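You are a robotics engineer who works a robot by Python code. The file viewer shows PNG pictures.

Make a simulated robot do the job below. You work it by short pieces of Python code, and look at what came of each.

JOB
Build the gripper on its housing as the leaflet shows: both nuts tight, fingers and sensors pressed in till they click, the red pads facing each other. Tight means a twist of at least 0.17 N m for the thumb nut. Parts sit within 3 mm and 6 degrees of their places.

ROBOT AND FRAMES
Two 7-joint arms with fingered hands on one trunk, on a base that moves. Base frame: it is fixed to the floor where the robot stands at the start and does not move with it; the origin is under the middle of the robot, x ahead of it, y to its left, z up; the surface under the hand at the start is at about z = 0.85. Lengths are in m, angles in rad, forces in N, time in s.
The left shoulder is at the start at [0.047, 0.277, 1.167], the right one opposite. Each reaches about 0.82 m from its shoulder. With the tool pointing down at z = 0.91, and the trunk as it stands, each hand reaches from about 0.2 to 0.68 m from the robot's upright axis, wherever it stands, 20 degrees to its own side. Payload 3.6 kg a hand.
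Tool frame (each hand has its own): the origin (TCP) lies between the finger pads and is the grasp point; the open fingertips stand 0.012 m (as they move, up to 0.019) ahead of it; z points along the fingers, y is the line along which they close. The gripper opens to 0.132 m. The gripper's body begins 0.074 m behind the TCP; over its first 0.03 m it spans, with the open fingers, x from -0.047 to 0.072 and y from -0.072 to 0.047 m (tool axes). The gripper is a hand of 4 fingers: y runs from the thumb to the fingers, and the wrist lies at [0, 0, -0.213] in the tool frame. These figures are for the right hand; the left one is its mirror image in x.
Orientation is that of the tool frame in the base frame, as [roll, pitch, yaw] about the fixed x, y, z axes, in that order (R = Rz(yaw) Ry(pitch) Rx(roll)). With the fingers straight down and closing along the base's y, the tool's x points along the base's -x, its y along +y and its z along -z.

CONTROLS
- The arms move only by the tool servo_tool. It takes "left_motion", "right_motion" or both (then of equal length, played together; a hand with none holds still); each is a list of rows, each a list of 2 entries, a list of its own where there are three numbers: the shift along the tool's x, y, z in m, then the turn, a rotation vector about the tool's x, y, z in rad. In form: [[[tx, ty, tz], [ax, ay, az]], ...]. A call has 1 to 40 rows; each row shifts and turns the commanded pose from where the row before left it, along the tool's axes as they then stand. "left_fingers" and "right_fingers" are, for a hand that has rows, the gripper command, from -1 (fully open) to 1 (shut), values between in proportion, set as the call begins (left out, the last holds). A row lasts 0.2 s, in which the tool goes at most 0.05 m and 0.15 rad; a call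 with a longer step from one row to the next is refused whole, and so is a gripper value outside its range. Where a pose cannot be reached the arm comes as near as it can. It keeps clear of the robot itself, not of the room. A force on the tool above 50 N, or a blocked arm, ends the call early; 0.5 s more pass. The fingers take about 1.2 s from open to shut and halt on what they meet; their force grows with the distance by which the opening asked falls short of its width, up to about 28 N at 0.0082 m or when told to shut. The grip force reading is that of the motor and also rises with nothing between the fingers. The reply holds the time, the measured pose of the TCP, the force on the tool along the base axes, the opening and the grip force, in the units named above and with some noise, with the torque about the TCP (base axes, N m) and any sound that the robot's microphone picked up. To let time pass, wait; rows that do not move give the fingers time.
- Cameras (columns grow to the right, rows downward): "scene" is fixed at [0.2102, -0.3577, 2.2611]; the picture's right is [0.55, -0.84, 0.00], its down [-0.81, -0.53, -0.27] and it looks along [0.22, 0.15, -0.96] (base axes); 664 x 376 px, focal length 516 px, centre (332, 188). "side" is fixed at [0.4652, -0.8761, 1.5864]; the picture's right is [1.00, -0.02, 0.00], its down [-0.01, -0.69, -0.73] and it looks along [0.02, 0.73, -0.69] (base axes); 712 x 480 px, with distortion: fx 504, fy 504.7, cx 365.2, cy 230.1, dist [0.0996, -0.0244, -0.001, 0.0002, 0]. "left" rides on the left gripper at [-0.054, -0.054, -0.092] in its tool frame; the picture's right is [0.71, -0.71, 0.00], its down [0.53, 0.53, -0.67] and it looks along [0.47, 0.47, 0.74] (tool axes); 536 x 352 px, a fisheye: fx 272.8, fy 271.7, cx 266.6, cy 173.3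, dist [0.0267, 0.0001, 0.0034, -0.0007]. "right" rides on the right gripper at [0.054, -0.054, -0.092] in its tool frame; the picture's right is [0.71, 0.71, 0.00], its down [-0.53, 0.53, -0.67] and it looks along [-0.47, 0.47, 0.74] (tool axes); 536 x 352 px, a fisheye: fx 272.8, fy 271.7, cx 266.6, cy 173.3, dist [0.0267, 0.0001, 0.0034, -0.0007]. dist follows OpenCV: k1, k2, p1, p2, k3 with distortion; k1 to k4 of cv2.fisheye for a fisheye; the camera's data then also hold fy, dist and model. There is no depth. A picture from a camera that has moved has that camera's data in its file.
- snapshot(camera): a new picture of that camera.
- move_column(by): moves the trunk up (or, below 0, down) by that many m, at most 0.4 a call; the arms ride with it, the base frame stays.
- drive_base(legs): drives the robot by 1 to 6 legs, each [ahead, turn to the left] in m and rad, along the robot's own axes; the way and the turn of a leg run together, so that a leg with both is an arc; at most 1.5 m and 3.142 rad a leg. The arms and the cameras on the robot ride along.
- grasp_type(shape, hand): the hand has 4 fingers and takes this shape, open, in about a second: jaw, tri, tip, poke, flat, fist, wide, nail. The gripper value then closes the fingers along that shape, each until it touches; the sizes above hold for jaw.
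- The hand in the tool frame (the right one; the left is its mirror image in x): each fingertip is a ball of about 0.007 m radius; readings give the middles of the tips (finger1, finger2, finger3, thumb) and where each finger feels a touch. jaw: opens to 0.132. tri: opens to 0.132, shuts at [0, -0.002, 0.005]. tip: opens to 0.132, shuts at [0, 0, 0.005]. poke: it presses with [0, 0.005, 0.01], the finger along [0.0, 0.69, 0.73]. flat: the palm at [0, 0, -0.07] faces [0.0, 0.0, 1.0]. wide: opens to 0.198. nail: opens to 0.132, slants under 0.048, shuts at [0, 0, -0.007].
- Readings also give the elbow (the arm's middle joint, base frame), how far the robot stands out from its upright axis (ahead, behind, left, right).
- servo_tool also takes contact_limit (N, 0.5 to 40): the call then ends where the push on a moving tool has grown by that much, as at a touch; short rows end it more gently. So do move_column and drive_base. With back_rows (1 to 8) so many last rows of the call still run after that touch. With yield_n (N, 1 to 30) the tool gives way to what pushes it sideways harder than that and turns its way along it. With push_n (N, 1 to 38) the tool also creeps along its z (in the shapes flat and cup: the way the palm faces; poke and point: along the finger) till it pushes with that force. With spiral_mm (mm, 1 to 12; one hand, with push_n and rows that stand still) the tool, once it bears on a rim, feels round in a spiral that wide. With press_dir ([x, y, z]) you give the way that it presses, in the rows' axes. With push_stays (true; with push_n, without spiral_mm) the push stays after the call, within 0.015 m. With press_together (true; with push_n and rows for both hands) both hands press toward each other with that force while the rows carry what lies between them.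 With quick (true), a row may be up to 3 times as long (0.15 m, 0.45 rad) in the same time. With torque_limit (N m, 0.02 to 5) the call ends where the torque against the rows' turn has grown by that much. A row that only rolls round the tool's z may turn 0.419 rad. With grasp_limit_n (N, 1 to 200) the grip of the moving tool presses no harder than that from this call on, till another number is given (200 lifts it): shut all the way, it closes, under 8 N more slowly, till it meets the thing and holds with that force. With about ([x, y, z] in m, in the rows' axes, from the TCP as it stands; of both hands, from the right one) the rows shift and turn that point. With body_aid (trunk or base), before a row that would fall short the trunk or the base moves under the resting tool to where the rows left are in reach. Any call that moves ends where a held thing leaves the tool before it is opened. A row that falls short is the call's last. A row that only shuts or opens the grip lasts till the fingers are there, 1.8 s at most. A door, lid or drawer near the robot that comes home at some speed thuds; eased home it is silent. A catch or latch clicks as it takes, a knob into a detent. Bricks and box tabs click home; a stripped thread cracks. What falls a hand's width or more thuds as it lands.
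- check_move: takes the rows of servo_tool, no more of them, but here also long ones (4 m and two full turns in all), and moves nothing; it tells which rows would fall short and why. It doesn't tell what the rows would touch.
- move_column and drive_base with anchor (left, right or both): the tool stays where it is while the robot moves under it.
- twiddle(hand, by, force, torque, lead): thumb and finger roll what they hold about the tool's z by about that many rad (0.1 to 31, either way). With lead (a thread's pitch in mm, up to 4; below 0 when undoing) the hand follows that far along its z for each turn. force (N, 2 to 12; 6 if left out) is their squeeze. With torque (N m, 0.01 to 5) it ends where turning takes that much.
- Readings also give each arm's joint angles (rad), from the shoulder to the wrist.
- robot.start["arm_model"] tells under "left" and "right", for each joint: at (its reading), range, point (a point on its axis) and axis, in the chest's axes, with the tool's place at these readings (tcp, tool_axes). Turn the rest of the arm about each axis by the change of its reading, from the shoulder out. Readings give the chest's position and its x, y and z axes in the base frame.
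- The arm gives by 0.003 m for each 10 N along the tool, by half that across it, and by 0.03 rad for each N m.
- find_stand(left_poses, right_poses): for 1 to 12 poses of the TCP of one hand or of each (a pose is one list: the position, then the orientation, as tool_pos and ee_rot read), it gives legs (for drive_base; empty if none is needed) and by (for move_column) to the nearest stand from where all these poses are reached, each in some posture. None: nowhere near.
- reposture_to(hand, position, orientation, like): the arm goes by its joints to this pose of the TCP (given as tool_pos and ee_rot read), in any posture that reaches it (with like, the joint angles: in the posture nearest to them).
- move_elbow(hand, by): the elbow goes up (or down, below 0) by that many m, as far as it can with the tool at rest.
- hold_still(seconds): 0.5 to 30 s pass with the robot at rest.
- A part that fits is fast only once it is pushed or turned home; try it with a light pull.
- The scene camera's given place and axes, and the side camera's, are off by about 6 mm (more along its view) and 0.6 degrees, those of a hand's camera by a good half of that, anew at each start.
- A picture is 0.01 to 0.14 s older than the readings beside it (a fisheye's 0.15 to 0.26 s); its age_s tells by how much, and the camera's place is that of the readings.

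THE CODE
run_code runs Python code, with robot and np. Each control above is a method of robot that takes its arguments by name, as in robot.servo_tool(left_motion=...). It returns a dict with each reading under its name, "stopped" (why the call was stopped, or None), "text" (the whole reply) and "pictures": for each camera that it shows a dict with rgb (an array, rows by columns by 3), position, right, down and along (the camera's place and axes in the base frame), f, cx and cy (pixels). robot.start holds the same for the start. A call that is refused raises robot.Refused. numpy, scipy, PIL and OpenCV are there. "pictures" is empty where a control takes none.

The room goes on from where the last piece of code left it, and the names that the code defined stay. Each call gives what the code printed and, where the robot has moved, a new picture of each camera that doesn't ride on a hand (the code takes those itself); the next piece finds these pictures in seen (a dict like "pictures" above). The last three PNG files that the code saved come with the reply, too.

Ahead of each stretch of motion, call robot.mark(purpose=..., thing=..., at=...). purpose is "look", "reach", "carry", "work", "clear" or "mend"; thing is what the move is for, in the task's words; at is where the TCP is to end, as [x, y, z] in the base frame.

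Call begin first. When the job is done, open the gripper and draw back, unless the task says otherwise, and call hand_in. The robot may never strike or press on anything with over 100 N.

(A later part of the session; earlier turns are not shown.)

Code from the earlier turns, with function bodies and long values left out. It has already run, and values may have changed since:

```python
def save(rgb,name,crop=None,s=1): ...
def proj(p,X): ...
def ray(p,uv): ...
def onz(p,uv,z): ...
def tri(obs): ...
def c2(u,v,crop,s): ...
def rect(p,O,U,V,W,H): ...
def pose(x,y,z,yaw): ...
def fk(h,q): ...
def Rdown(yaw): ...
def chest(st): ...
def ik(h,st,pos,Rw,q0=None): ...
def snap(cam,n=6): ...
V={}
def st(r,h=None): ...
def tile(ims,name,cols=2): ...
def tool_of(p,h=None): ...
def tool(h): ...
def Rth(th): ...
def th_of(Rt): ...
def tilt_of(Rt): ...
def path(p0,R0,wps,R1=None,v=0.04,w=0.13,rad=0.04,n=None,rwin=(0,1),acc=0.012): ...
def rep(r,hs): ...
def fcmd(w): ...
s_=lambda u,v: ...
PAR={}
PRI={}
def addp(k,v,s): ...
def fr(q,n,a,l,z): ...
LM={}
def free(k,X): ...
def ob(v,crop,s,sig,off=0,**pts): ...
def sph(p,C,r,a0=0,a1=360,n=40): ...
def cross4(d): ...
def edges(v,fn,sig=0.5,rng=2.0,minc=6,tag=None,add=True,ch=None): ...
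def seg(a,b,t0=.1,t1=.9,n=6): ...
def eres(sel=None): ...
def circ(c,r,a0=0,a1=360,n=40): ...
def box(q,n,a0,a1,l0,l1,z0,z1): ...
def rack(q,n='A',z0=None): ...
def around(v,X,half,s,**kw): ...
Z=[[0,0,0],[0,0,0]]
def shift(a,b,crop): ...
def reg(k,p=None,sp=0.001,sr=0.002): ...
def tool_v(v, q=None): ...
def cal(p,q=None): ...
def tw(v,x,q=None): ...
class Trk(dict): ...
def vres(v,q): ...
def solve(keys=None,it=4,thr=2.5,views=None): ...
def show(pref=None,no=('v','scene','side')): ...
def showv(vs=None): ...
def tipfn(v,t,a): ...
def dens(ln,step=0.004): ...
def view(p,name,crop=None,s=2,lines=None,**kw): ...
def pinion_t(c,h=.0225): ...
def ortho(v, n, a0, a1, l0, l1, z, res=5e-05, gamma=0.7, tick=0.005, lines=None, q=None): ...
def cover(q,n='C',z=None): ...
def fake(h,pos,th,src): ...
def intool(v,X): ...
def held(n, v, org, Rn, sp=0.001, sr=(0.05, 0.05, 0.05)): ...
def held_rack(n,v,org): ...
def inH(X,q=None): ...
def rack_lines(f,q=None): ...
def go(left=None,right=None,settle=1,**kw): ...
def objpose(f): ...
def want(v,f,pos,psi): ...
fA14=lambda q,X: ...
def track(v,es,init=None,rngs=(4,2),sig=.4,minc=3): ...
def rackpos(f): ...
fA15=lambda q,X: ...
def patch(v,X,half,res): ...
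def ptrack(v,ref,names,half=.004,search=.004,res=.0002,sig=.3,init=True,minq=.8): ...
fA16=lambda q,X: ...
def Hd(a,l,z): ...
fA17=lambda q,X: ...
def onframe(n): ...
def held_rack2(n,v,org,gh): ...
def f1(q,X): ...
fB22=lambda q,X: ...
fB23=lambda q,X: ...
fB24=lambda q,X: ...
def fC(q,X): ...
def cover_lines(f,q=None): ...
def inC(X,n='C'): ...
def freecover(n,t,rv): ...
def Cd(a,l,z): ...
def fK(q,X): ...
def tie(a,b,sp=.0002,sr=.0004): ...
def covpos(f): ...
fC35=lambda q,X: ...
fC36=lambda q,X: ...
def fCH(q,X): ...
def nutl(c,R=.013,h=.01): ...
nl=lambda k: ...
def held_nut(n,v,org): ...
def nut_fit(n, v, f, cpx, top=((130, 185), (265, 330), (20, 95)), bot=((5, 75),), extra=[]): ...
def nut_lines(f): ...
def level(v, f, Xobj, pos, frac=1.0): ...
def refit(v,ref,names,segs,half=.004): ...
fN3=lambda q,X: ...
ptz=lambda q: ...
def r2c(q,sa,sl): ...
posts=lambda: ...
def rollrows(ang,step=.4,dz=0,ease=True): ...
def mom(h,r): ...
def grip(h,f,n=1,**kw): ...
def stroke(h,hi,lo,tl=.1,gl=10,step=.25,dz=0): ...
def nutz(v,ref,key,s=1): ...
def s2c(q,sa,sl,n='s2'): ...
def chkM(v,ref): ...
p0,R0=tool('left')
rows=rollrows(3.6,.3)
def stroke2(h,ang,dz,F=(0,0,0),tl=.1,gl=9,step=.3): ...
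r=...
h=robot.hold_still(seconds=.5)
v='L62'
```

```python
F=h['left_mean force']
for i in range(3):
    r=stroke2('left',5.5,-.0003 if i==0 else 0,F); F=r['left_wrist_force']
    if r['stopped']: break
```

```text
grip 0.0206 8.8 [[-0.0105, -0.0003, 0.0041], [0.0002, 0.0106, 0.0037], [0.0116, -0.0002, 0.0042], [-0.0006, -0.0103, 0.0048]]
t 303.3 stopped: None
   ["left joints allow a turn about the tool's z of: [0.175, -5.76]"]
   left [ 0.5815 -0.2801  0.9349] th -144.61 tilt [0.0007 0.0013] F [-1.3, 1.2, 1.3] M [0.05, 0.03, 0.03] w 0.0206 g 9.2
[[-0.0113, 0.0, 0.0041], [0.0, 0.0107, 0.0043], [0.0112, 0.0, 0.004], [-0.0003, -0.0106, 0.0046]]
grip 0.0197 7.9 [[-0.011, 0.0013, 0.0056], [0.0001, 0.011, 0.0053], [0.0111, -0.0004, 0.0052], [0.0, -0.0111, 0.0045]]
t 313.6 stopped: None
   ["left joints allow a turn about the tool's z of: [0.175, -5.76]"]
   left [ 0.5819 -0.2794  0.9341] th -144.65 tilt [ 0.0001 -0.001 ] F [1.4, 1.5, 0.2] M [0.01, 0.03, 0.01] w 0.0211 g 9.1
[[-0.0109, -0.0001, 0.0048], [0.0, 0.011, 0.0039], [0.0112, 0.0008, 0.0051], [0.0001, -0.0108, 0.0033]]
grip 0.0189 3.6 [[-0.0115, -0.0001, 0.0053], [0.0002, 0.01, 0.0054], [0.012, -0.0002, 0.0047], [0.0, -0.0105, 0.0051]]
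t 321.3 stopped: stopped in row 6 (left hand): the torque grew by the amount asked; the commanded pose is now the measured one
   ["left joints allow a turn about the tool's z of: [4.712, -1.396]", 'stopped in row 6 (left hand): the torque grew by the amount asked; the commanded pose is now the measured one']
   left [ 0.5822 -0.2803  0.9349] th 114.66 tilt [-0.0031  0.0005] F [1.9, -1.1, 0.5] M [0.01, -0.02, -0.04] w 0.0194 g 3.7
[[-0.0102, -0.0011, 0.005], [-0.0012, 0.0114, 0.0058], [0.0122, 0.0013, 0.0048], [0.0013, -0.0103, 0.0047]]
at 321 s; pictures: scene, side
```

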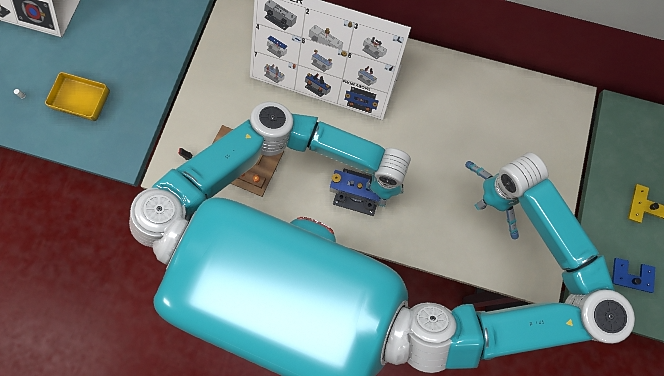

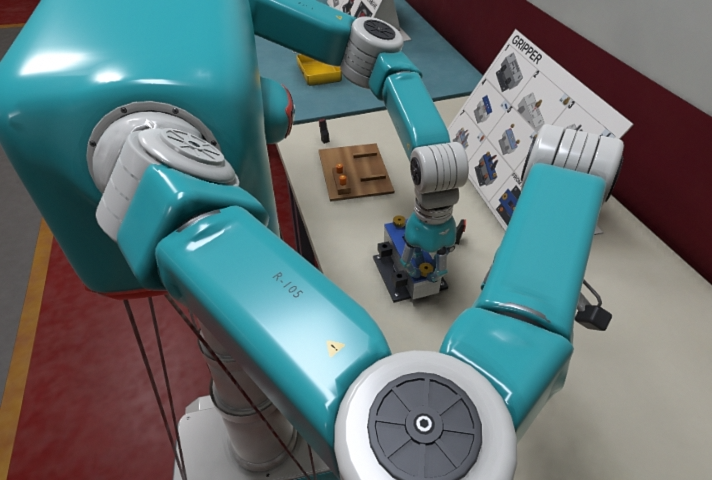

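```python
r=robot.servo_tool(left_motion=[Z]*2,left_fingers=fcmd(.014),grasp_limit_n=16); rep(r,['left']); print(r['left_fingertips'],r.get('left_touch'))
r=robot.servo_tool(left_motion=[[[0,0,0],[0,0,.06]]]*26,torque_limit=.26); rep(r,['left']); print(r['left_fingertips'],r.get('left_touch'))
reg('L63',snap('left',6),sp=.0015,sr=.003)
v='L63'
tile([around(v,tool_v(v)[0],60,6,gamma=.6,pts={'tcp':tool_v(v)[0]},grid=10)],'a.png',1)
```

```text
t 321.9 stopped: None
   ["left joints allow a turn about the tool's z of: [4.712, -1.396]"]
   left [ 0.5822 -0.2802  0.9345] th 114.61 tilt [-0.0028  0.0008] F [1.8, -1.7, 0.1] M [-0.05, 0.02, 0.02] w 0.0191 g 16.2
[[-0.0137, 0.0007, 0.0044], [0.0002, 0.0149, 0.0049], [0.0161, -0.0003, 0.0045], [0.0, -0.0149, 0.0053]] [[-0.0101, 0.0004, 0.0048], [-0.0002, 0.0124, 0.0051], [0.0119, -0.0003, 0.0056], [-0.0003, -0.0114, 0.005]]
t 324.1 stopped: stopped in row 5 (left hand): the torque grew by the amount asked; the commanded pose is now the measured one
   ["left joints allow a turn about the tool's z of: [4.538, -1.571]", 'stopped in row 5 (left hand): the torque grew by the amount asked; the commanded pose is now the measured one']
   left [ 0.5818 -0.2791  0.9334] th 99.90 tilt [-0.0019 -0.0046] F [-0.8, 1.5, 1.4] M [0.04, 0.01, 0.25] w 0.0191 g 16.0
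[[-0.0137, 0.0007, 0.0044], [-0.0002, 0.0153, 0.0055], [0.0161, -0.0003, 0.0045], [0.0, -0.0149, 0.0053]] [[-0.0112, -0.001, 0.0048], [-0.0012, 0.0124, 0.0058], [0.0121, 0.0001, 0.0049], [0.0004, -0.0108, 0.0055]]
at 324 s; pictures: scene, side, a.png
```

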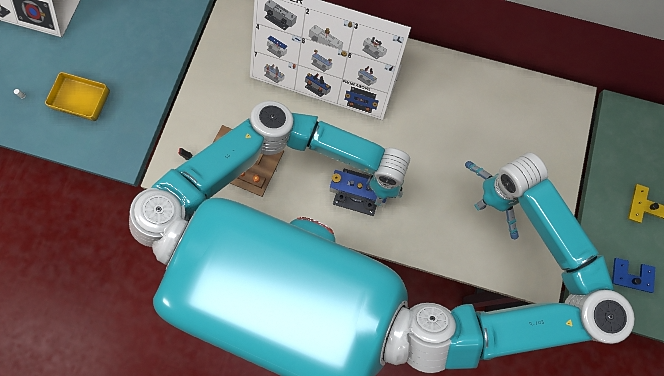

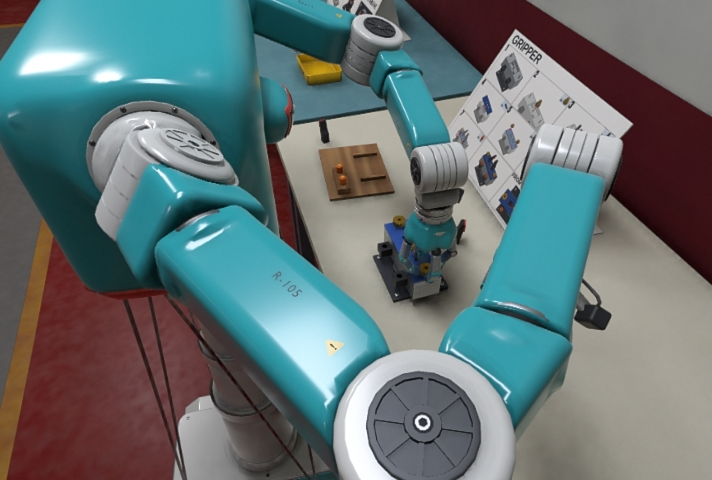

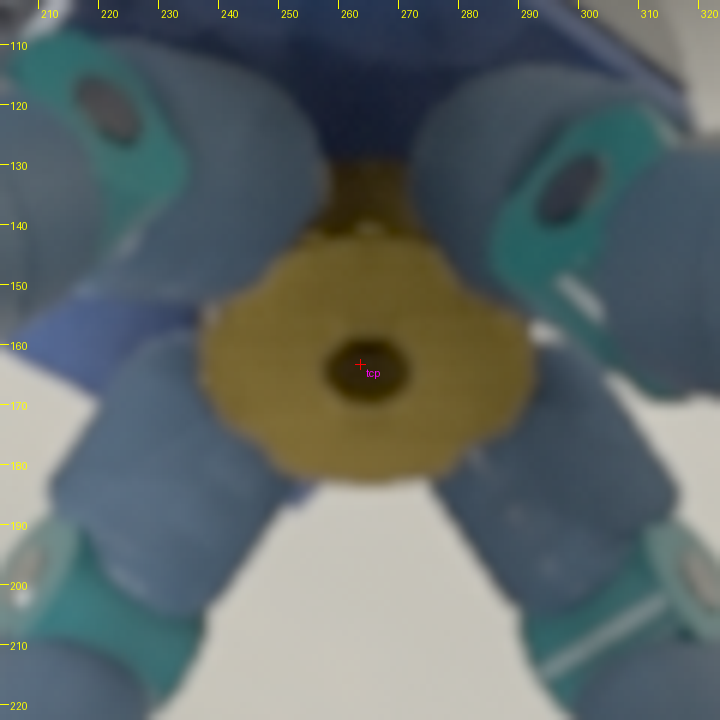

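```python
Xf=np.array([.667,-.133,.88])
ims=[]
for v in V:
    if V[v]['cam'] in('left','right'):
        p=cal(V[v]); uv=proj(p,Xf)[0]; d=np.linalg.norm(p['position']-Xf)
        if 0<uv[0]<536 and 0<uv[1]<352 and d<.36: print(v,np.round(uv),round(d,3),end='; ')
for v in ('L53','L62','L7','R56'):
    ims.append(around(v,Xf,45,8,gamma=.55,grid=10))
tile(ims,'a.png',2)
```

```text
R4 [420. 268.] 0.318; R6 [420. 267.] 0.319; L7 [78. 32.] 0.204; R7 [420. 267.] 0.318; L8 [53. 44.] 0.187; R8 [420. 267.] 0.319; L9 [55. 70.] 0.192; R9 [420. 267.] 0.319; L10 [55. 70.] 0.192; R10 [419. 267.] 0.318; R11 [431. 299.] 0.313; R12 [431. 299.] 0.313; R13 [437. 140.] 0.241; R14 [446. 140.] 0.238; R15 [447. 142.] 0.237; R16 [446. 142.] 0.235; R17 [452. 149.] 0.229; R18 [452. 149.] 0.229; R21 [98.  0.] 0.198; R22 [75.  3.] 0.183; R23 [79.  5.] 0.181; R24 [67.  7.] 0.173; R25 [65.  6.] 0.173; L34 [110. 154.] 0.238; L35 [110. 157.] 0.235; L36 [101. 176.] 0.222; L37 [102. 178.] 0.222; L46 [113. 171.] 0.223; L48 [109. 159.] 0.222; L49 [104. 152.] 0.22; L50 [110. 160.] 0.222; L51 [75. 20.] 0.183; L52 [ 88. 142.] 0.215; L53 [97. 81.] 0.221; L54 [77. 92.] 0.202; L55 [119. 171.] 0.225; L62 [453. 178.] 0.255;
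at 324 s; pictures: a.png
```

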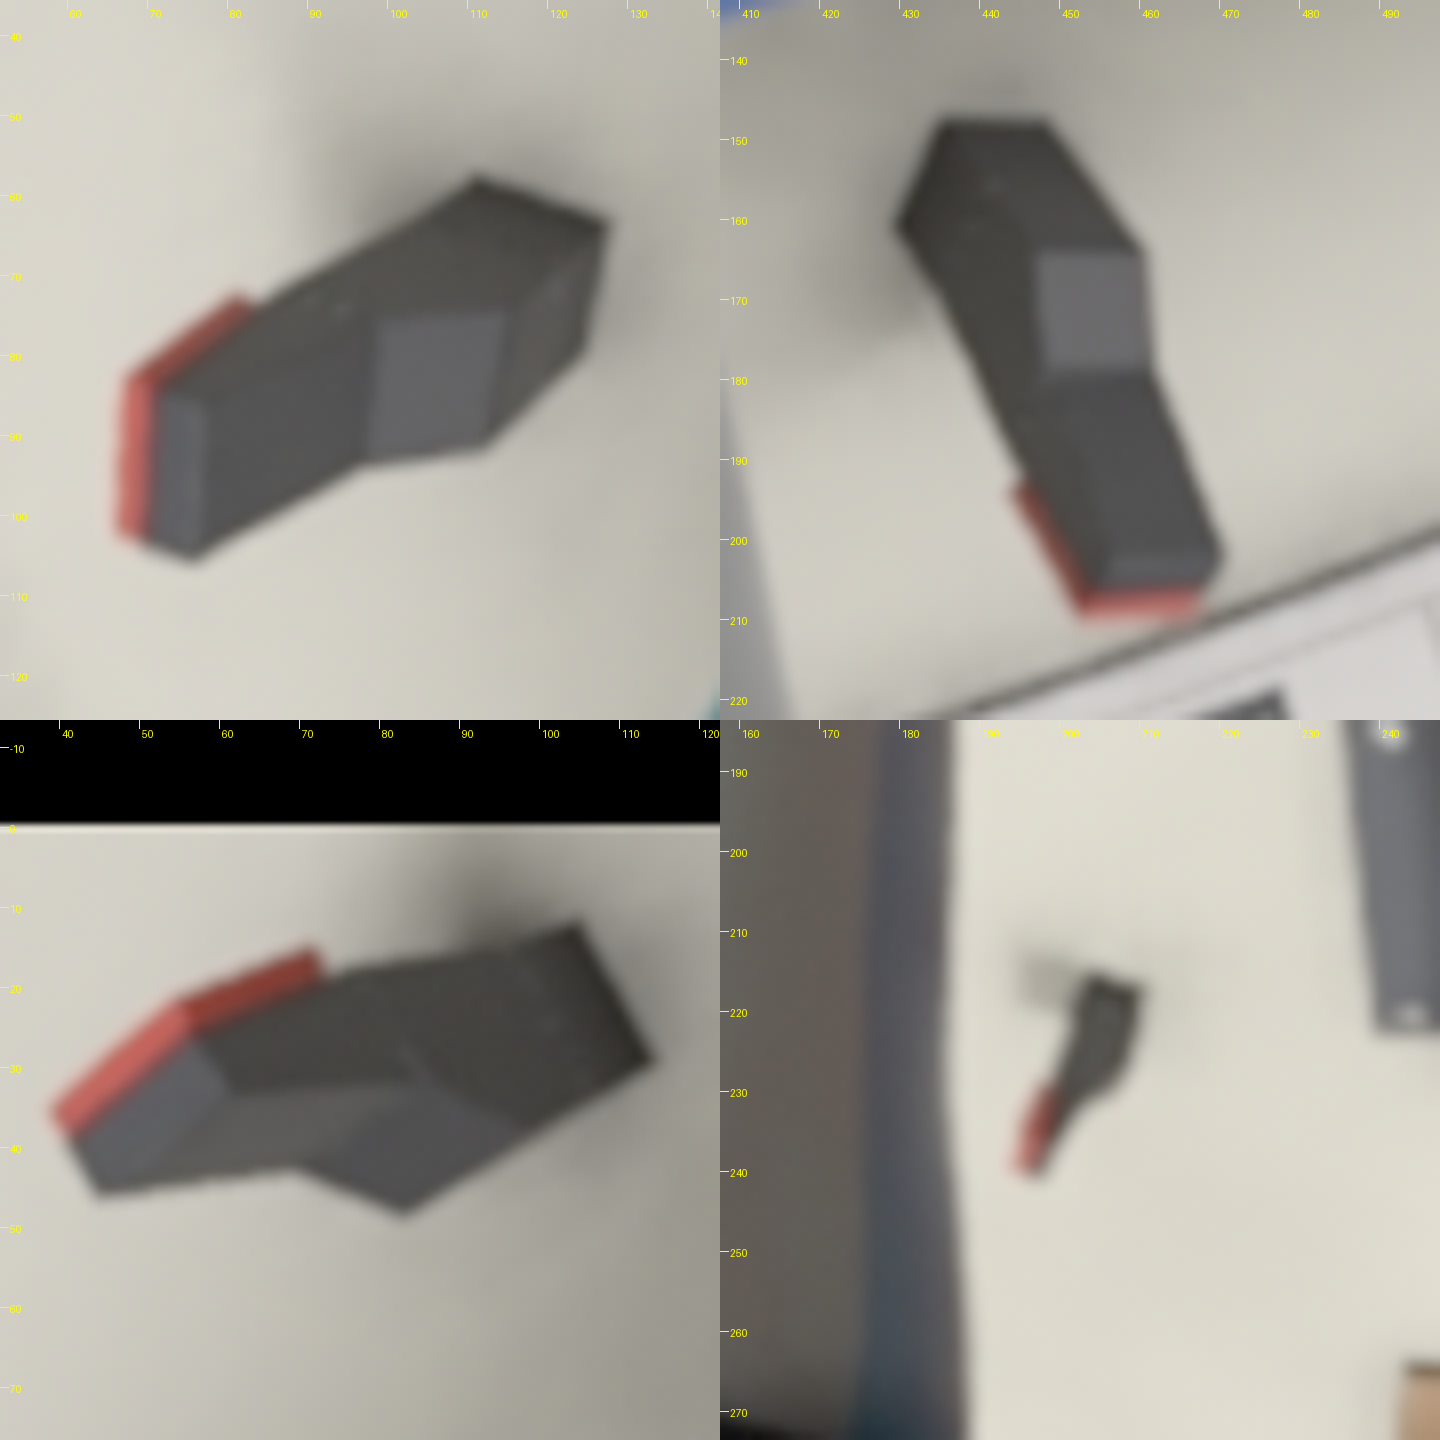

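```python
for k,val,s in [('gD',.016,.002),('gW',.015,.002),('gh1',.022,.01),('gu2',.003,.01),('gh2',.032,.01),('gu3',.012,.01),('gH',.062,.01),('gu4',.016,.01),('gu5',.018,.01),('ghp',.04,.01),('gh0',.025,.01)]: addp(k,val,s)
def gpts(q):
    D,W=q['gD']/2,q['gW']/2
    pr=dict(F0=(D,0),B0=(-D,0),B1=(-D,q['gh1']),B2=(q['gu2'],q['gh2']),B3=(q['gu3'],q['gH']),F3=(q['gu4'],q['gH']),P3=(q['gu5'],q['gH']),Pb=(q['gu5'],q['ghp']),Fb=(q['gu4'],q['ghp']),F1=(D,q['gh0']))
    return {k+n:np.array([u,s*W,z]) for k,(u,z) in pr.items() for n,s in(('l',1),('r',-1))}
GN=list(gpts(PAR))
def gnames(n,f):
    for k in GN: LM[n+k]=lambda q,k=k:f(q,gpts(q)[k])
def glines(f):
    g=gpts(PAR); o=[]
    for s in 'lr': o.append(f(PAR,[g[k+s] for k in ('F0','B0','B1','B2','B3','P3','Pb','Fb','F1','F0')]))
    for k in ('F0','B0','B1','B2','B3','P3','Pb'): o.append(f(PAR,[g[k+'l'],g[k+'r']]))
    return o
def standing(n,x,y,psi,z=.8495):
    addp(n+'x',x,.01); addp(n+'y',y,.01); addp(n+'psi',psi,.3); addp(n+'z',z,.001)
    def f(q,X): X=np.asarray(X,float); return fr(q,n,X[...,0],X[...,1],X[...,2]+q[n+'z'])
    gnames(n,f); return f
fG=standing('G',.663,-.133,.17)
def org_(v,X,half): uv=proj(cal(V[v]),X)[0]; return (int(round(uv[0]-half)),int(round(uv[1]-half)))
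def obs2(v,o,s,sig,n,dx,dy,**pts): ob(v,o,s,sig,**{n+k:(u-dx,w-dy) for k,(u,w) in pts.items()})
obs2('L53',org_('L53',Xf,45),8,.5,'G',0,0,F0r=(475,177),B0r=(612,220),B0l=(587,352),B1r=(508,310),B1l=(488,452),B2r=(378,318),B2l=(365,467),B3r=(205,398),B3l=(195,564),P3r=(126,378),P3l=(116,535),Pbr=(240,292),F3r=(158,390))
obs2('L62',org_('L62',Xf,45),8,.5,'G',720,0,B0r=(940,120),B0l=(1048,121),F0r=(895,226),B1r=(1036,253),B1l=(1145,250),B2r=(1045,378),B2l=(1155,372),B3r=(1112,555),B3l=(1226,553),P3r=(1082,620),P3l=(1196,613),Pbr=(1009,490))
obs2('L7',org_('L7',Xf,45),8,.5,'G',0,720,F0r=(580,918),B0r=(655,1061),B1r=(530,1130),B1l=(403,1218),B2r=(415,1085),B2l=(298,1172),B3r=(232,1095),B3l=(100,1196),P3r=(174,1002),P3l=(50,1110),Pbr=(314,943),F3r=(190,1035))
ob('L62',(176,0),2,.6,sockR=(206,793-720),nutL=(707,855-720),hub=(461,927-720),sRo=(143,767-720))
solve(keys=[k for k in PAR if k.startswith(('g','G','vL62_'))],views=['L53','L62','L7']); show(('g','G')); showv(['L62'])
tile([around(v,Xf,45,8,gamma=.55,lines=glines(fG)) for v in ('L53','L62','L7','R56')],'a.png',2)
```

```text
outlier L62 sRo [-0.3  2.1]
  outlier L7 t3 [ 1.1 -2. ]
rms 0.90
gD 16.0±0.3; gW 15.9±0.2; gh1 23.6±0.4; gu2 0.6±0.3; gh2 33.4±0.4; gu3 6.3±0.2; gH 54.8±0.3; gu4 11.4±0.3; gu5 14.6±0.2; ghp 36.4±0.5; gh0 25.0±10.0; Gx 664.2±0.2; Gy -131.3±0.2; Gpsi -146.1±8.4; Gz 849.2±0.4
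L62 [ 0.   0.6 -0.4  0.7  3.   3. ]
at 324 s; pictures: a.png
```

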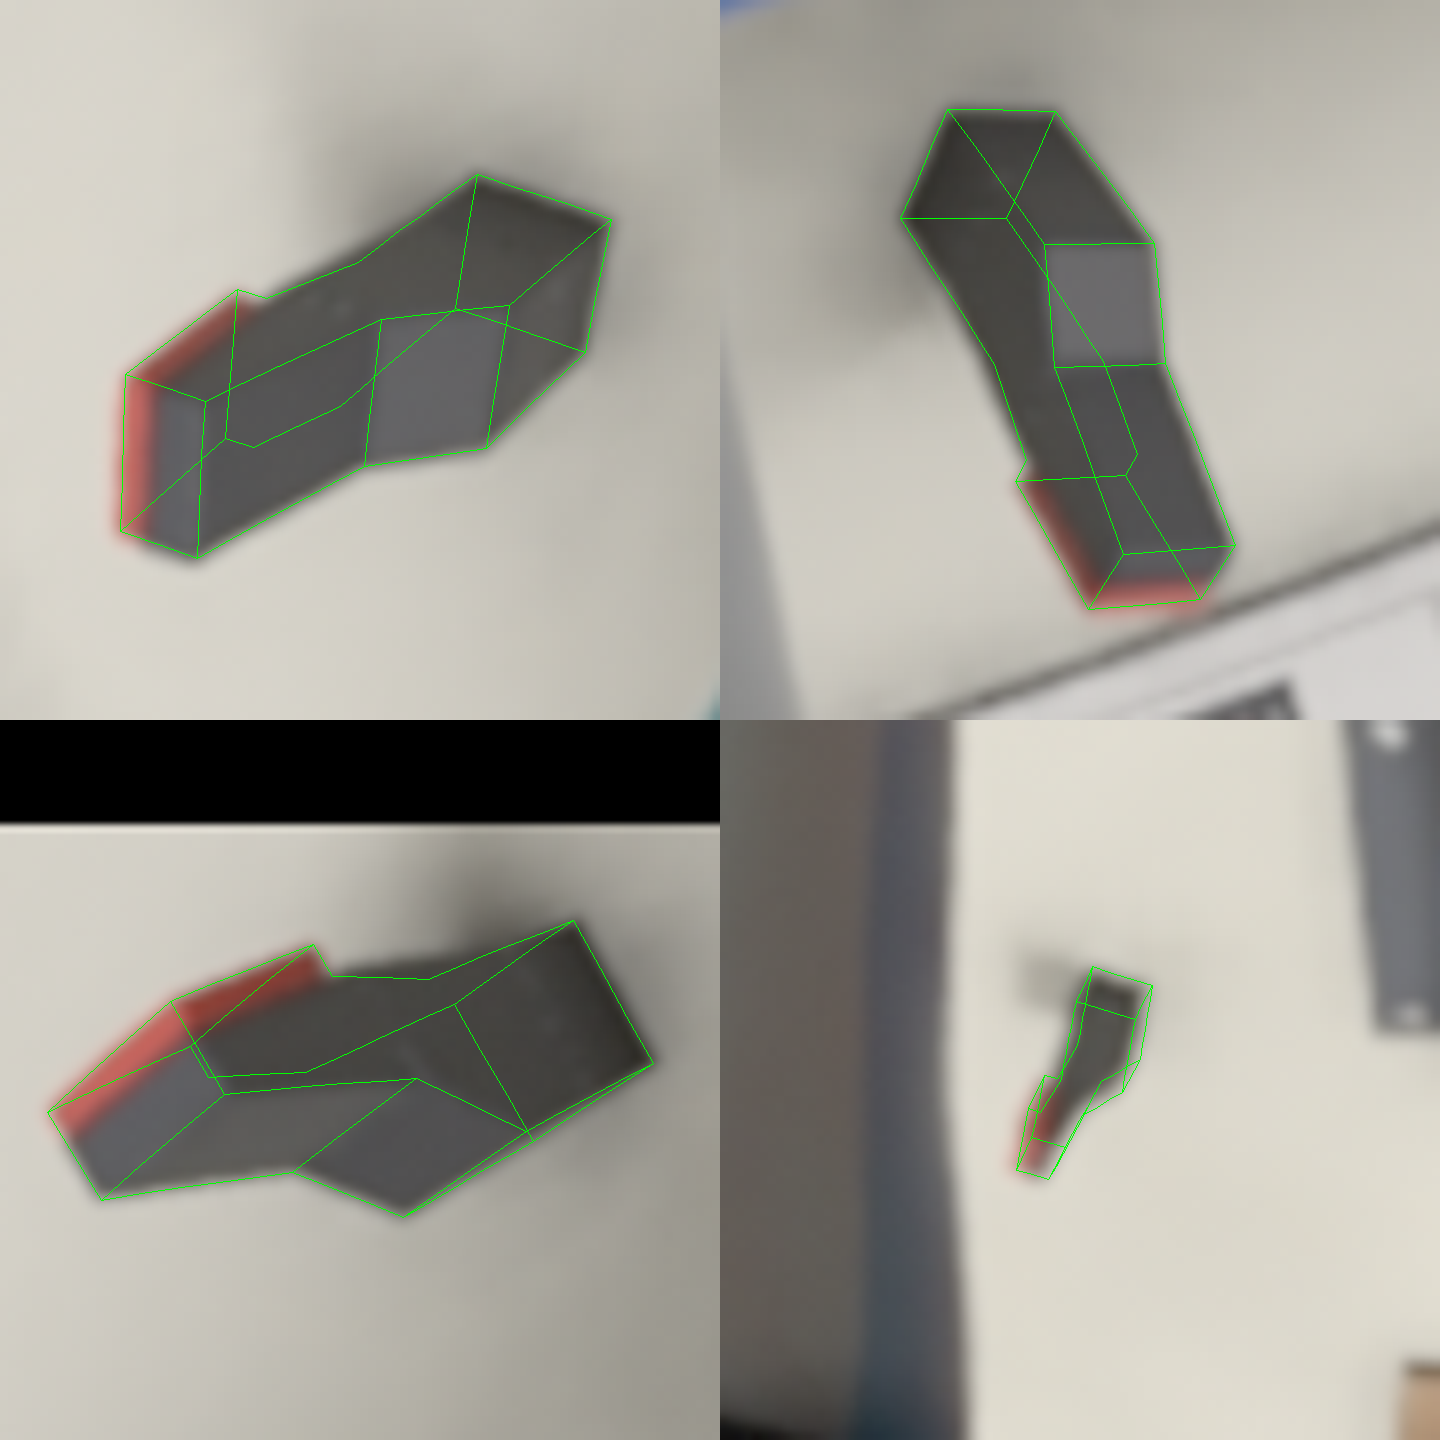

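```python
addp('gh0',.013,.002)
for k in PAR:
    if k.startswith('g') and k!='gh0': PRI[k]=(PAR[k],.0003)
p0,R0=tool('left'); Xg=fG(PAR,[.0025,0,.0325]); thg=PAR['Gpsi']
robot.mark(purpose='clear',thing='second thumb nut',at=[float(p0[0]),float(p0[1]),.985])
grip('left',fcmd(.031),1)
r=go(left=dict(wps=[[p0[0],p0[1],.965],[p0[0]+.012,p0[1]+.02,.988]],R=Rth(np.radians(80)),v=.025,rad=.015,rwin=(.5,1)),settle=0)
r=robot.grasp_type(shape='tip',hand='left'); rep(r,['left'])
L=dict(wps=[[Xg[0],Xg[1],.985],[Xg[0],Xg[1],.922]],R=Rth(thg),v=.03,rad=.03,rwin=(0,.75),f=fcmd(.030))
print(go(left=L,check=True))
```

```text
t 325.3 stopped: None
   ["left joints allow a turn about the tool's z of: [4.538, -1.571]"]
   left [ 0.5822 -0.2809  0.9345] th 99.38 tilt [-0.0025 -0.0042] F [0.3, -1.3, 1.6] M [0.0, 0.03, 0.02] w 0.029 g 0.1
   tips [[-0.0182, 0.0005, 0.004], [0.0005, 0.0211, 0.0049], [0.0213, -0.0002, 0.0042], [-0.001, -0.0207, 0.0054]] {'left_touch': [[-0.0377, 0.0019, -0.0023], None, None, None]}
t 327.2 stopped: None
   ["left joints allow a turn about the tool's z of: [4.189, -1.92]"]
   left [ 0.5939 -0.258   0.9874] th 80.03 tilt [ 0.0036 -0.0012] F [0.3, -0.5, 0.1] M [0.01, -0.03, -0.04] w 0.0314 g 0.1
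t 328.1 stopped: None
   left [ 0.5938 -0.2584  0.9876] th 80.18 tilt [ 0.003  -0.0009] F [0.4, 0.3, 0.4] M [-0.01, 0.01, -0.02] w 0.1281 g 0.0
every row is in reach
left fingertips at the last pose, as now bent (base frame): [[0.757, -0.146, 0.927], [0.677, -0.062, 0.915], [0.578, -0.119, 0.925], [0.656, -0.203, 0.915]]
at 328 s; pictures: scene, side
```

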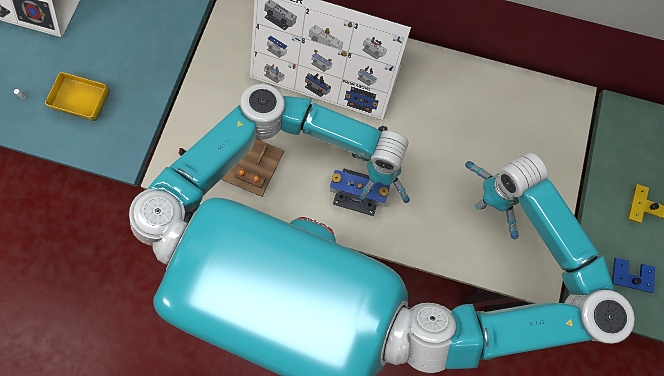

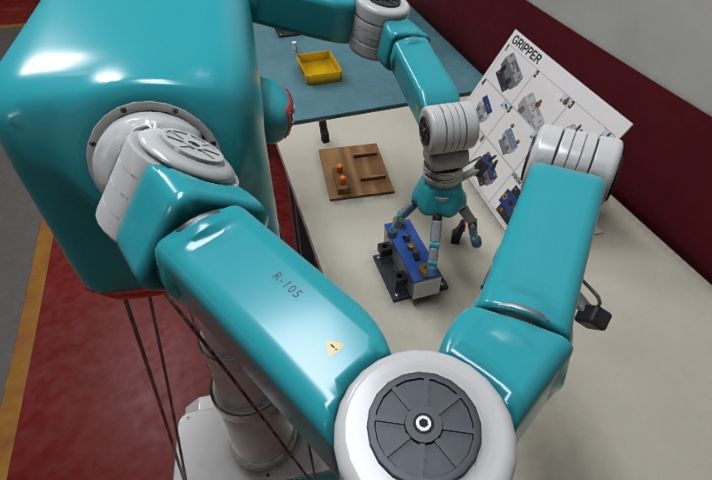

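```python
robot.mark(purpose='reach',thing='first finger',at=[float(Xg[0]),float(Xg[1]),.922])
r=go(left=L,settle=3)
reg('L64',snap('left',8),sp=.0015,sr=.003)
v='L64'
view(cal(V[v]),'a.png',None,2.5,gamma=.7,lines=cover_lines(fCH)+glines(fG),grid=20)
tile([around(v,Xf,45,8,gamma=.5,grid=10)],'b.png',1); print(r['left_fingertips'])
```

```text
t 332.7 stopped: None
   ["left joints allow a turn about the tool's z of: [2.269, -4.189]"]
   left [ 0.6659 -0.1313  0.9202] th -8.36 tilt [-0.0054  0.0013] F [0.5, -0.5, 0.1] M [0.02, 0.01, -0.01] w 0.03 g 0.1
[[-0.096, 0.0004, -0.0092], [-0.0004, 0.0212, 0.0052], [0.0944, -0.0003, -0.0074], [-0.0003, -0.0204, 0.0043]]
at 333 s; pictures: scene, side, a.png, b.png
```

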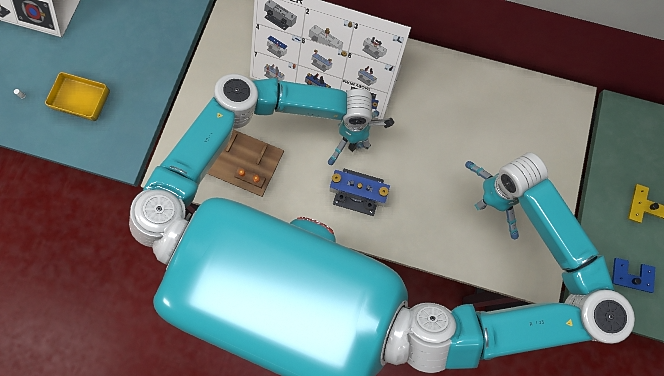

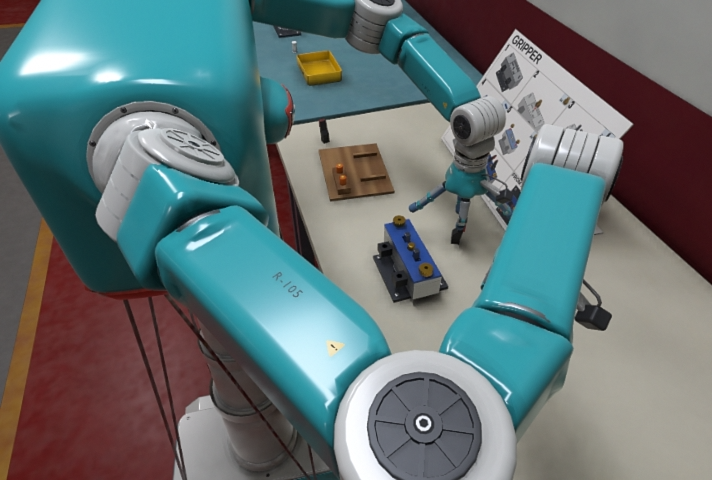

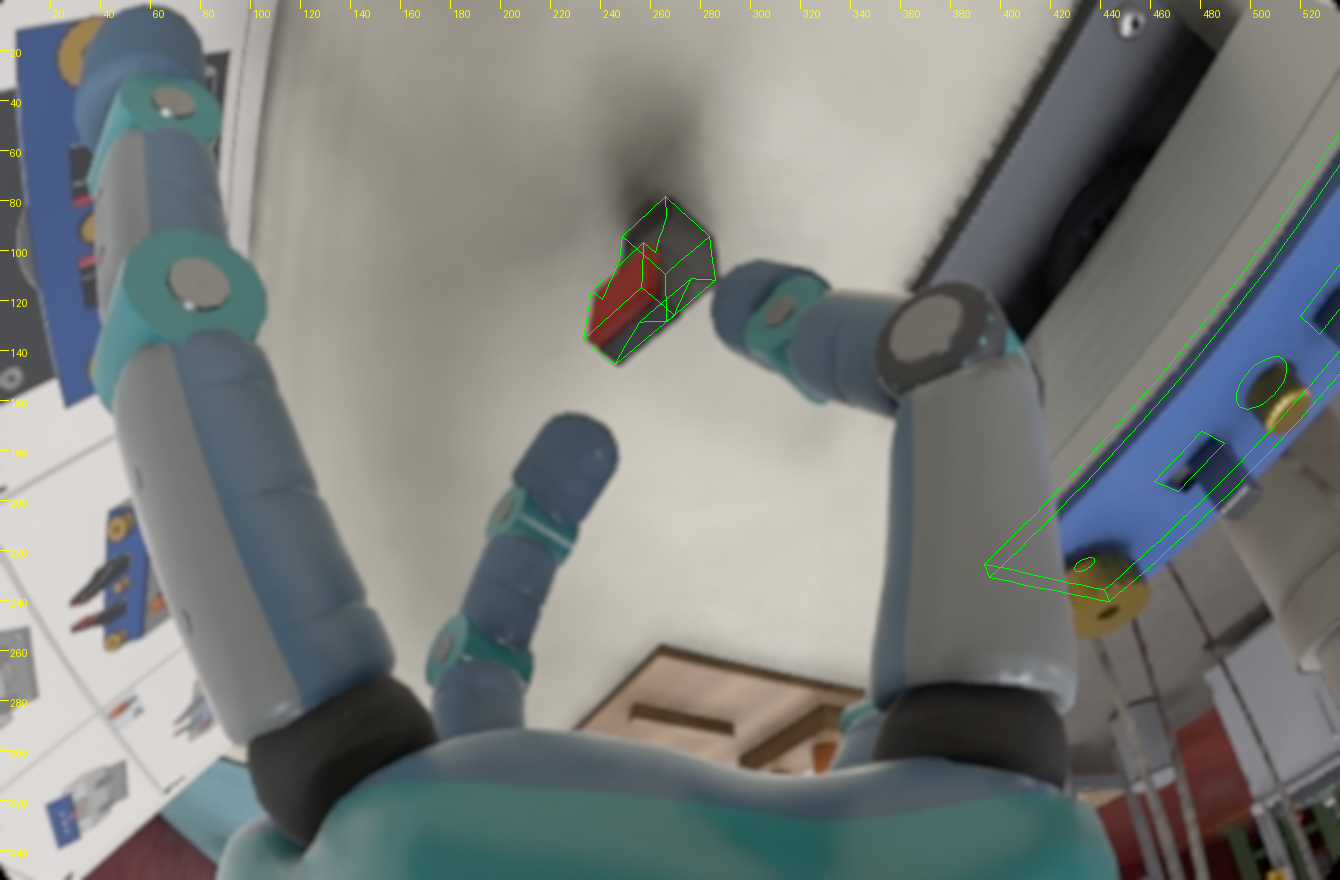

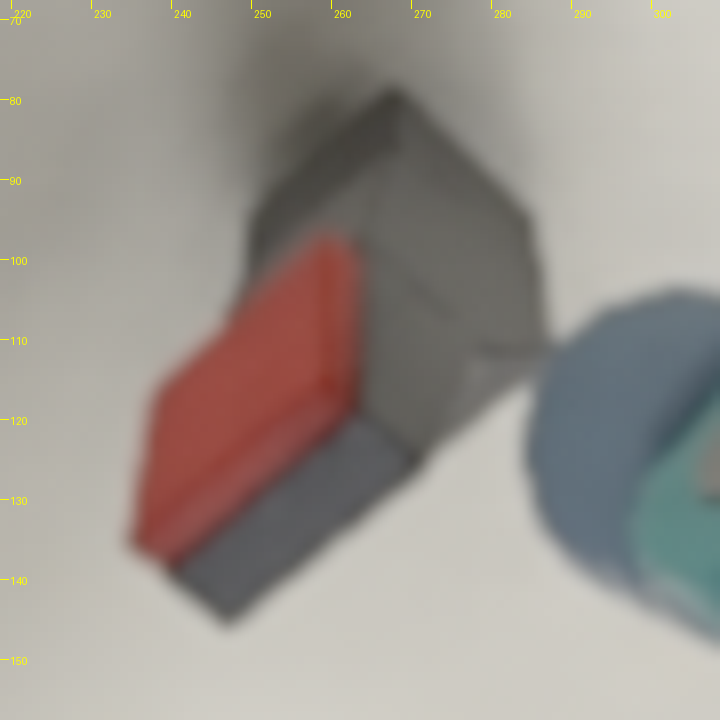

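```python
v='L64'
obs2(v,org_(v,Xf,45),8,.5,'G',0,0,F0r=(394,84),B0r=(531,215),F0l=(250,219),B1r=(553,350),B3r=(422,468),B3l=(229,629),P3l=(126,543),F3r=(356,415),F3l=(170,572),Pbr=(330,228))
ob(v,(0,0),2.5,.7,nutL=(1108,612),hub=(1291,413))
solve(keys=[k for k in PAR if k.startswith(('g','G','vL64_'))],views=['L53','L62','L7','L64']); show(('g','G')); showv([v])
for uv in [(275,0),(257,200),(160,385)]: print(onz(cal(V[v]),np.array(c2(*uv,(0,0),2.5)),.85))
Xg=fG(PAR,[.0025,0,.0325]); thg=PAR['Gpsi']; print(Xg,np.degrees(thg),tool_v(v)[0])
```

```text
outlier L62 sRo [-0.3  2.1]
  outlier L7 t3 [ 1.1 -2. ]
rms 0.90
gD 15.9±0.2; gW 16.0±0.1; gh1 23.5±0.2; gu2 0.6±0.2; gh2 33.4±0.2; gu3 6.2±0.1; gH 54.8±0.2; gu4 11.4±0.2; gu5 14.6±0.1; ghp 36.3±0.2; gh0 13.0±2.0; Gx 664.2±0.1; Gy -131.3±0.2; Gpsi -147.9±5.9; Gz 849.2±0.2
L64 [ 0.4  0.9 -0.9  2.1 -0.9  1.6]
[ 0.7804 -0.1316  0.85  ]
[ 0.7647 -0.0786  0.85  ]
[0.7815 0.0121 0.85  ]
[ 0.6667 -0.1317  0.8817] -8.472401016962031 [ 0.6662 -0.1304  0.9193]
at 333 s; pictures: none, as the robot has not moved
```

```python
robot.mark(purpose='reach',thing='first finger',at=[float(x) for x in Xg])
r=go(left=dict(wps=[Xg+[0,0,.025],Xg],R=Rth(thg),view='L64',v=.008,rad=.005),settle=3,contact_limit=3)
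reg('L65',snap('left',8),sp=.0015,sr=.003)
v='L65'
tile([around(v,tool_v(v)[0],60,6,gamma=.5,grid=10),around(v,tool_v(v)[0],60,6,gamma=.5,lines=glines(fG),pts={'tcp':tool_v(v)[0]})],'a.png',2); print(r['left_fingertips'])
```

```text
t 335.2 stopped: None
   ["left joints allow a turn about the tool's z of: [2.269, -3.84]"]
   left [ 0.6671 -0.1338  0.8849] th -8.31 tilt [ 0.0073 -0.0017] F [0.2, 0.6, 0.6] M [0.01, -0.01, 0.05] w 0.03 g 0.0
[[-0.096, 0.0004, -0.0092], [-0.0004, 0.0212, 0.0052], [0.0944, -0.0003, -0.0074], [-0.0003, -0.0204, 0.0043]]
at 335 s; pictures: scene, side, a.png
```

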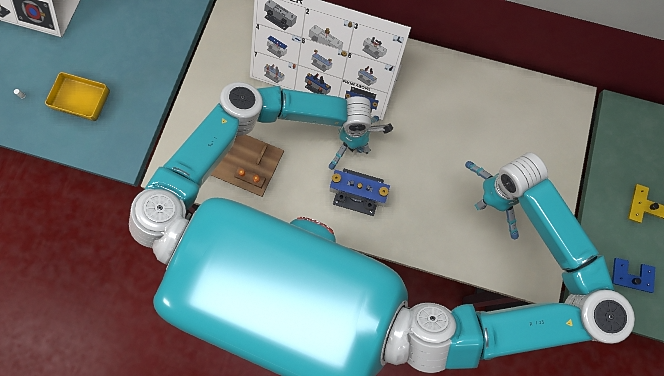

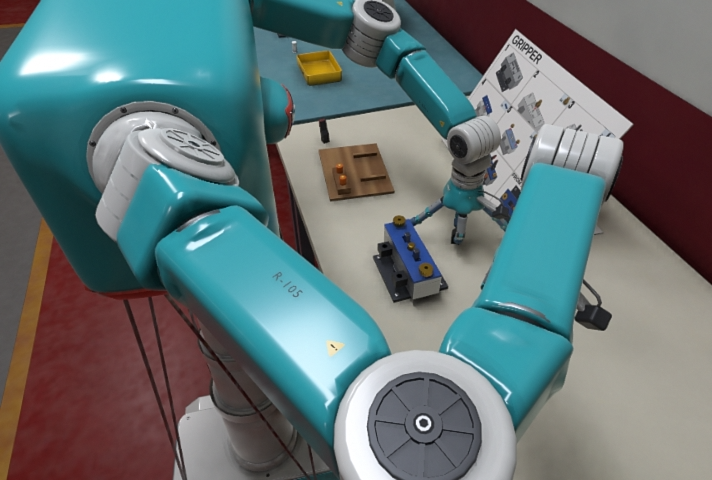

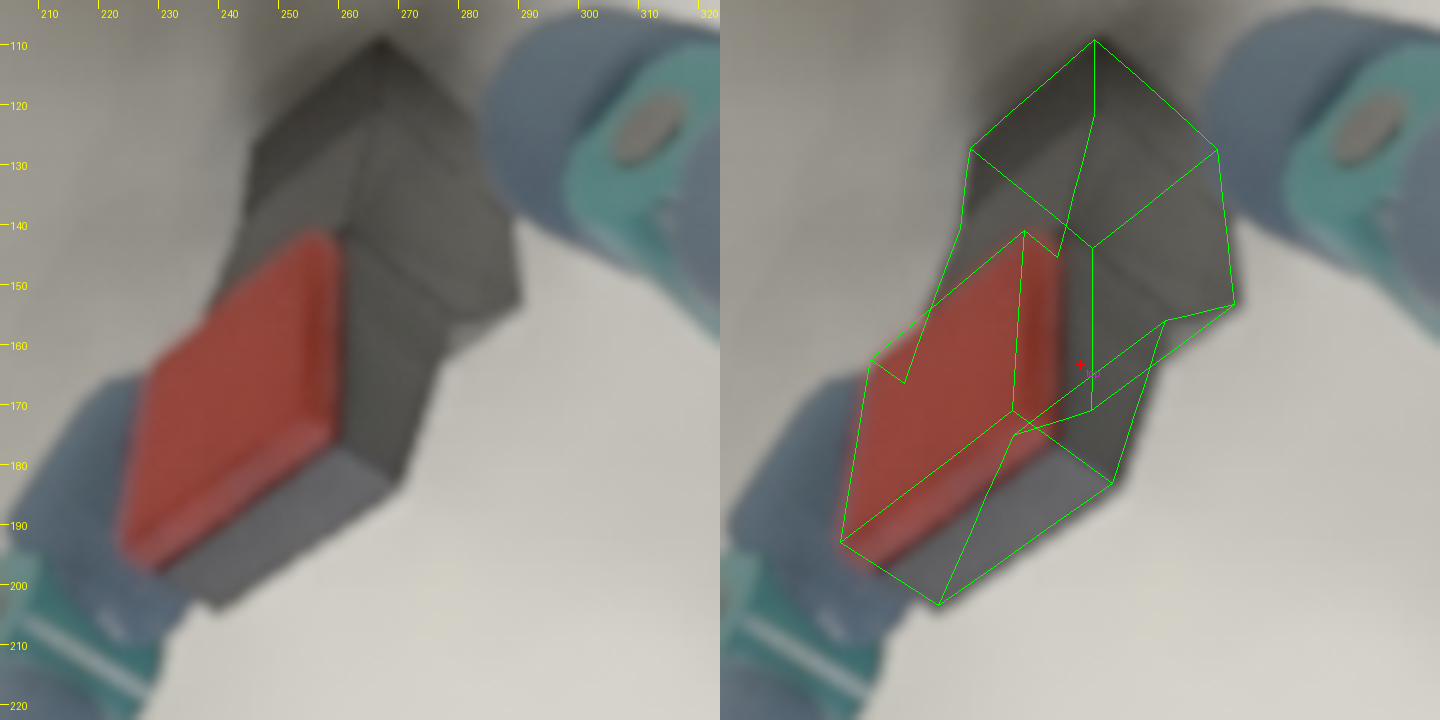

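```python
v='L65'; o=org_(v,tool_v(v)[0],60)
obs2(v,o,6,.5,'G',0,0,F0r=(380,35),F0l=(253,147),B1r=(525,304),B2r=(452,326),B3r=(402,487),B3l=(219,613),P3l=(113,546),F3r=(338,443),F3l=(150,576),Pbr=(316,228))
solve(keys=[k for k in PAR if k.startswith(('g','G','vL65_'))],views=['L53','L62','L7','L64','L65']); show(('g','G')); showv([v])
def inF(f,X): O,Ro=objpose(f); return (np.asarray(X)-O)@Ro
print(inF(fG,tool_v(v)[0]),np.degrees(th_of(tool_v(v)[1])),np.degrees(PAR['Gpsi']))
```

```text
outlier L62 sRo [-0.3  2.1]
  outlier L7 t3 [ 1.1 -2. ]
rms 0.91
gD 15.9±0.2; gW 16.1±0.1; gh1 23.4±0.2; gu2 0.5±0.1; gh2 33.5±0.2; gu3 6.2±0.1; gH 54.8±0.2; gu4 11.4±0.1; gu5 14.6±0.1; ghp 36.3±0.2; gh0 13.0±2.0; Gx 664.2±0.1; Gy -131.3±0.1; Gpsi -151.9±4.9; Gz 849.3±0.2
L65 [-0.7  1.5 -2.1  0.1 -1.8  0.9]
[ 0.0023 -0.0007  0.0334] -8.257291421454433 -8.70505628633151
at 335 s; pictures: none, as the robot has not moved
```

```python
r=robot.servo_tool(left_motion=[[[0,.0005,.0007],[0,0,0]]]+[Z]*7,left_fingers=fcmd(.007),grasp_limit_n=12); rep(r,['left']); print(r['left_fingertips'],r.get('left_touch'))
reg('L66',snap('left',8),sp=.0015,sr=.003)
v='L66'
tile([around(v,tool_v(v)[0],60,6,gamma=.5,grid=10),around(v,tool_v(v)[0],60,6,gamma=.5,lines=glines(fG),pts={'tcp':tool_v(v)[0]})],'a.png',2)
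```

```text
t 337.8 stopped: None
   ["left joints allow a turn about the tool's z of: [2.269, -3.84]"]
   left [ 0.6669 -0.1322  0.8834] th -8.37 tilt [ 0.005  -0.0029] F [0.2, -0.2, 0.3] M [-0.01, 0.05, 0.01] w 0.0184 g 11.8
[[-0.0809, 0.0001, 0.0011], [-0.0003, 0.0117, 0.0039], [0.0791, 0.0002, 0.0019], [-0.0001, -0.0132, 0.0038]] [None, [-0.0004, 0.0078, 0.004], None, [0.0001, -0.0091, 0.0041]]
at 338 s; pictures: scene, side, a.png
```

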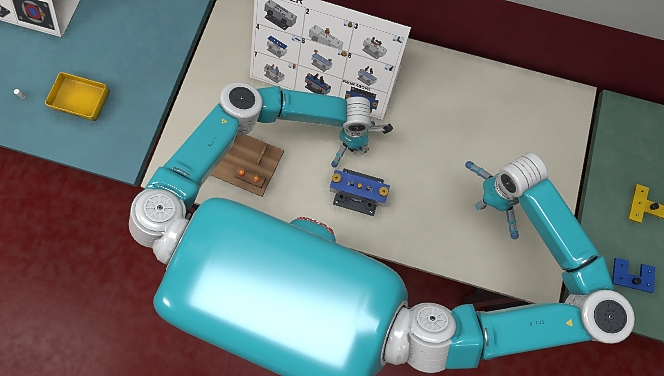

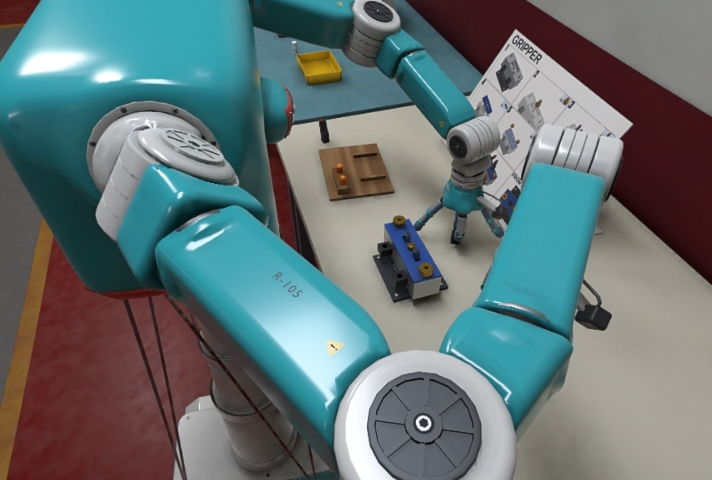

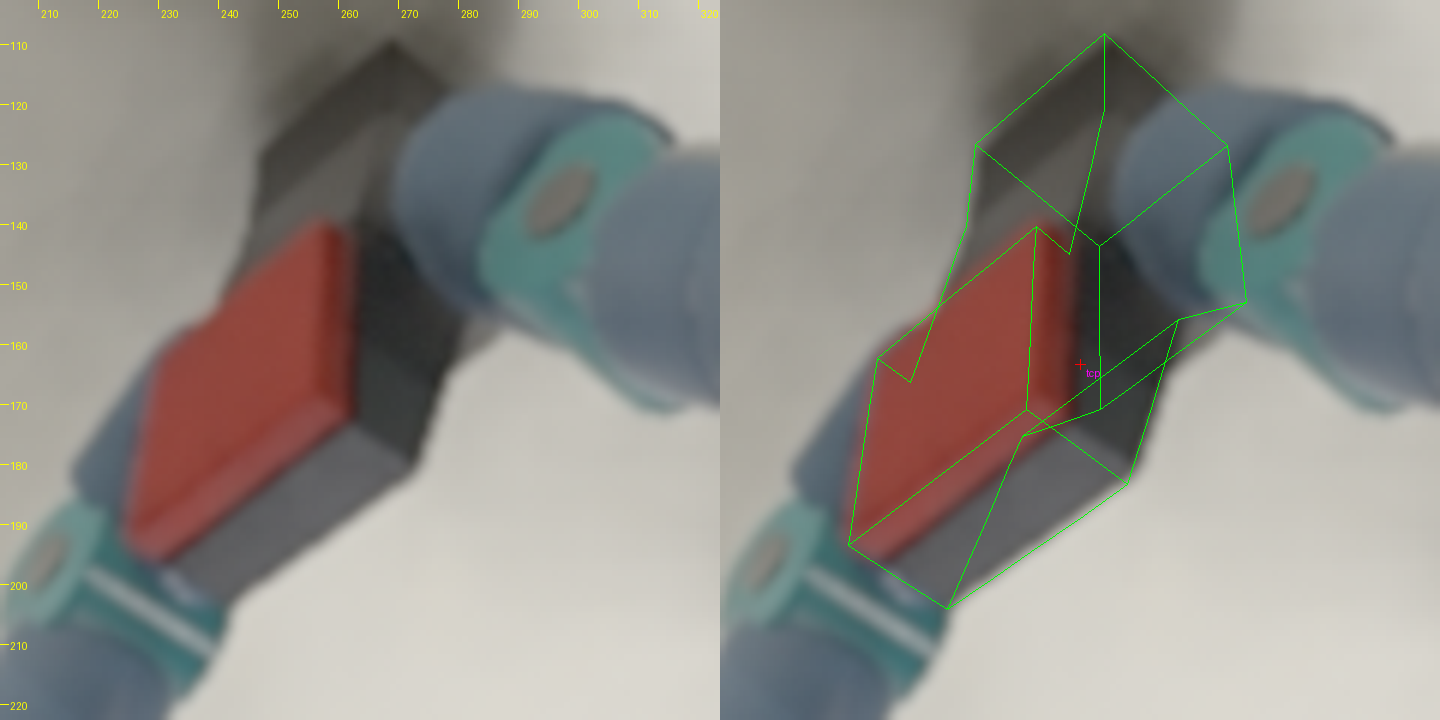

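```python
p0,R0=tool('left'); Xs=fr(PAR,'H',0,.0218-.0023,.976); thL=PAR['Hpsi']-np.pi/2
L=dict(wps=[[p0[0],p0[1],.995],[Xs[0],Xs[1],.997],Xs],R=Rth(thL),v=.03,rad=.035,rwin=(.3,.9))
print(go(left=L,check=True))
robot.mark(purpose='carry',thing='first finger',at=[float(x) for x in Xs])
r=go(left=L,settle=3); print(r['left_fingertips'],r.get('left_touch'))
reg('L67',snap('left',8),sp=.0015,sr=.003); reg('R67',snap('right',8),sp=.0015,sr=.003)
v='L67'
view(cal(V[v]),'a.png',(130,0,430,220),4.5,gamma=.55,grid=10)
tile([view(cal(V[v]),None,None,1.5,gamma=.7,lines=cover_lines(fCH)),around('R67',Xs,40,10,gamma=.7,lines=cover_lines(fCH),grid=10)],'b.png',2)
```

```text
every row is in reach
left fingertips at the last pose, as now bent (base frame): [[0.579, -0.277, 0.973], [0.568, -0.196, 0.973], [0.534, -0.122, 0.974], [0.544, -0.203, 0.972]]
t 342.1 stopped: None
   ["left joints allow a turn about the tool's z of: [1.571, -4.712]"]
   left [ 0.5568 -0.1985  0.976 ] th -73.55 tilt [-0.0048 -0.002 ] F [0.1, -0.3, 0.0] M [-0.01, -0.01, -0.02] w 0.0183 g 12.4
[[-0.0809, 0.0001, 0.0011], [-0.0003, 0.0117, 0.0039], [0.0791, 0.0002, 0.0019], [-0.0001, -0.0132, 0.0038]] [None, [0.0002, 0.0082, 0.0037], None, [0.0004, -0.0088, 0.0041]]
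at 342 s; pictures: scene, side, a.png, b.png
```

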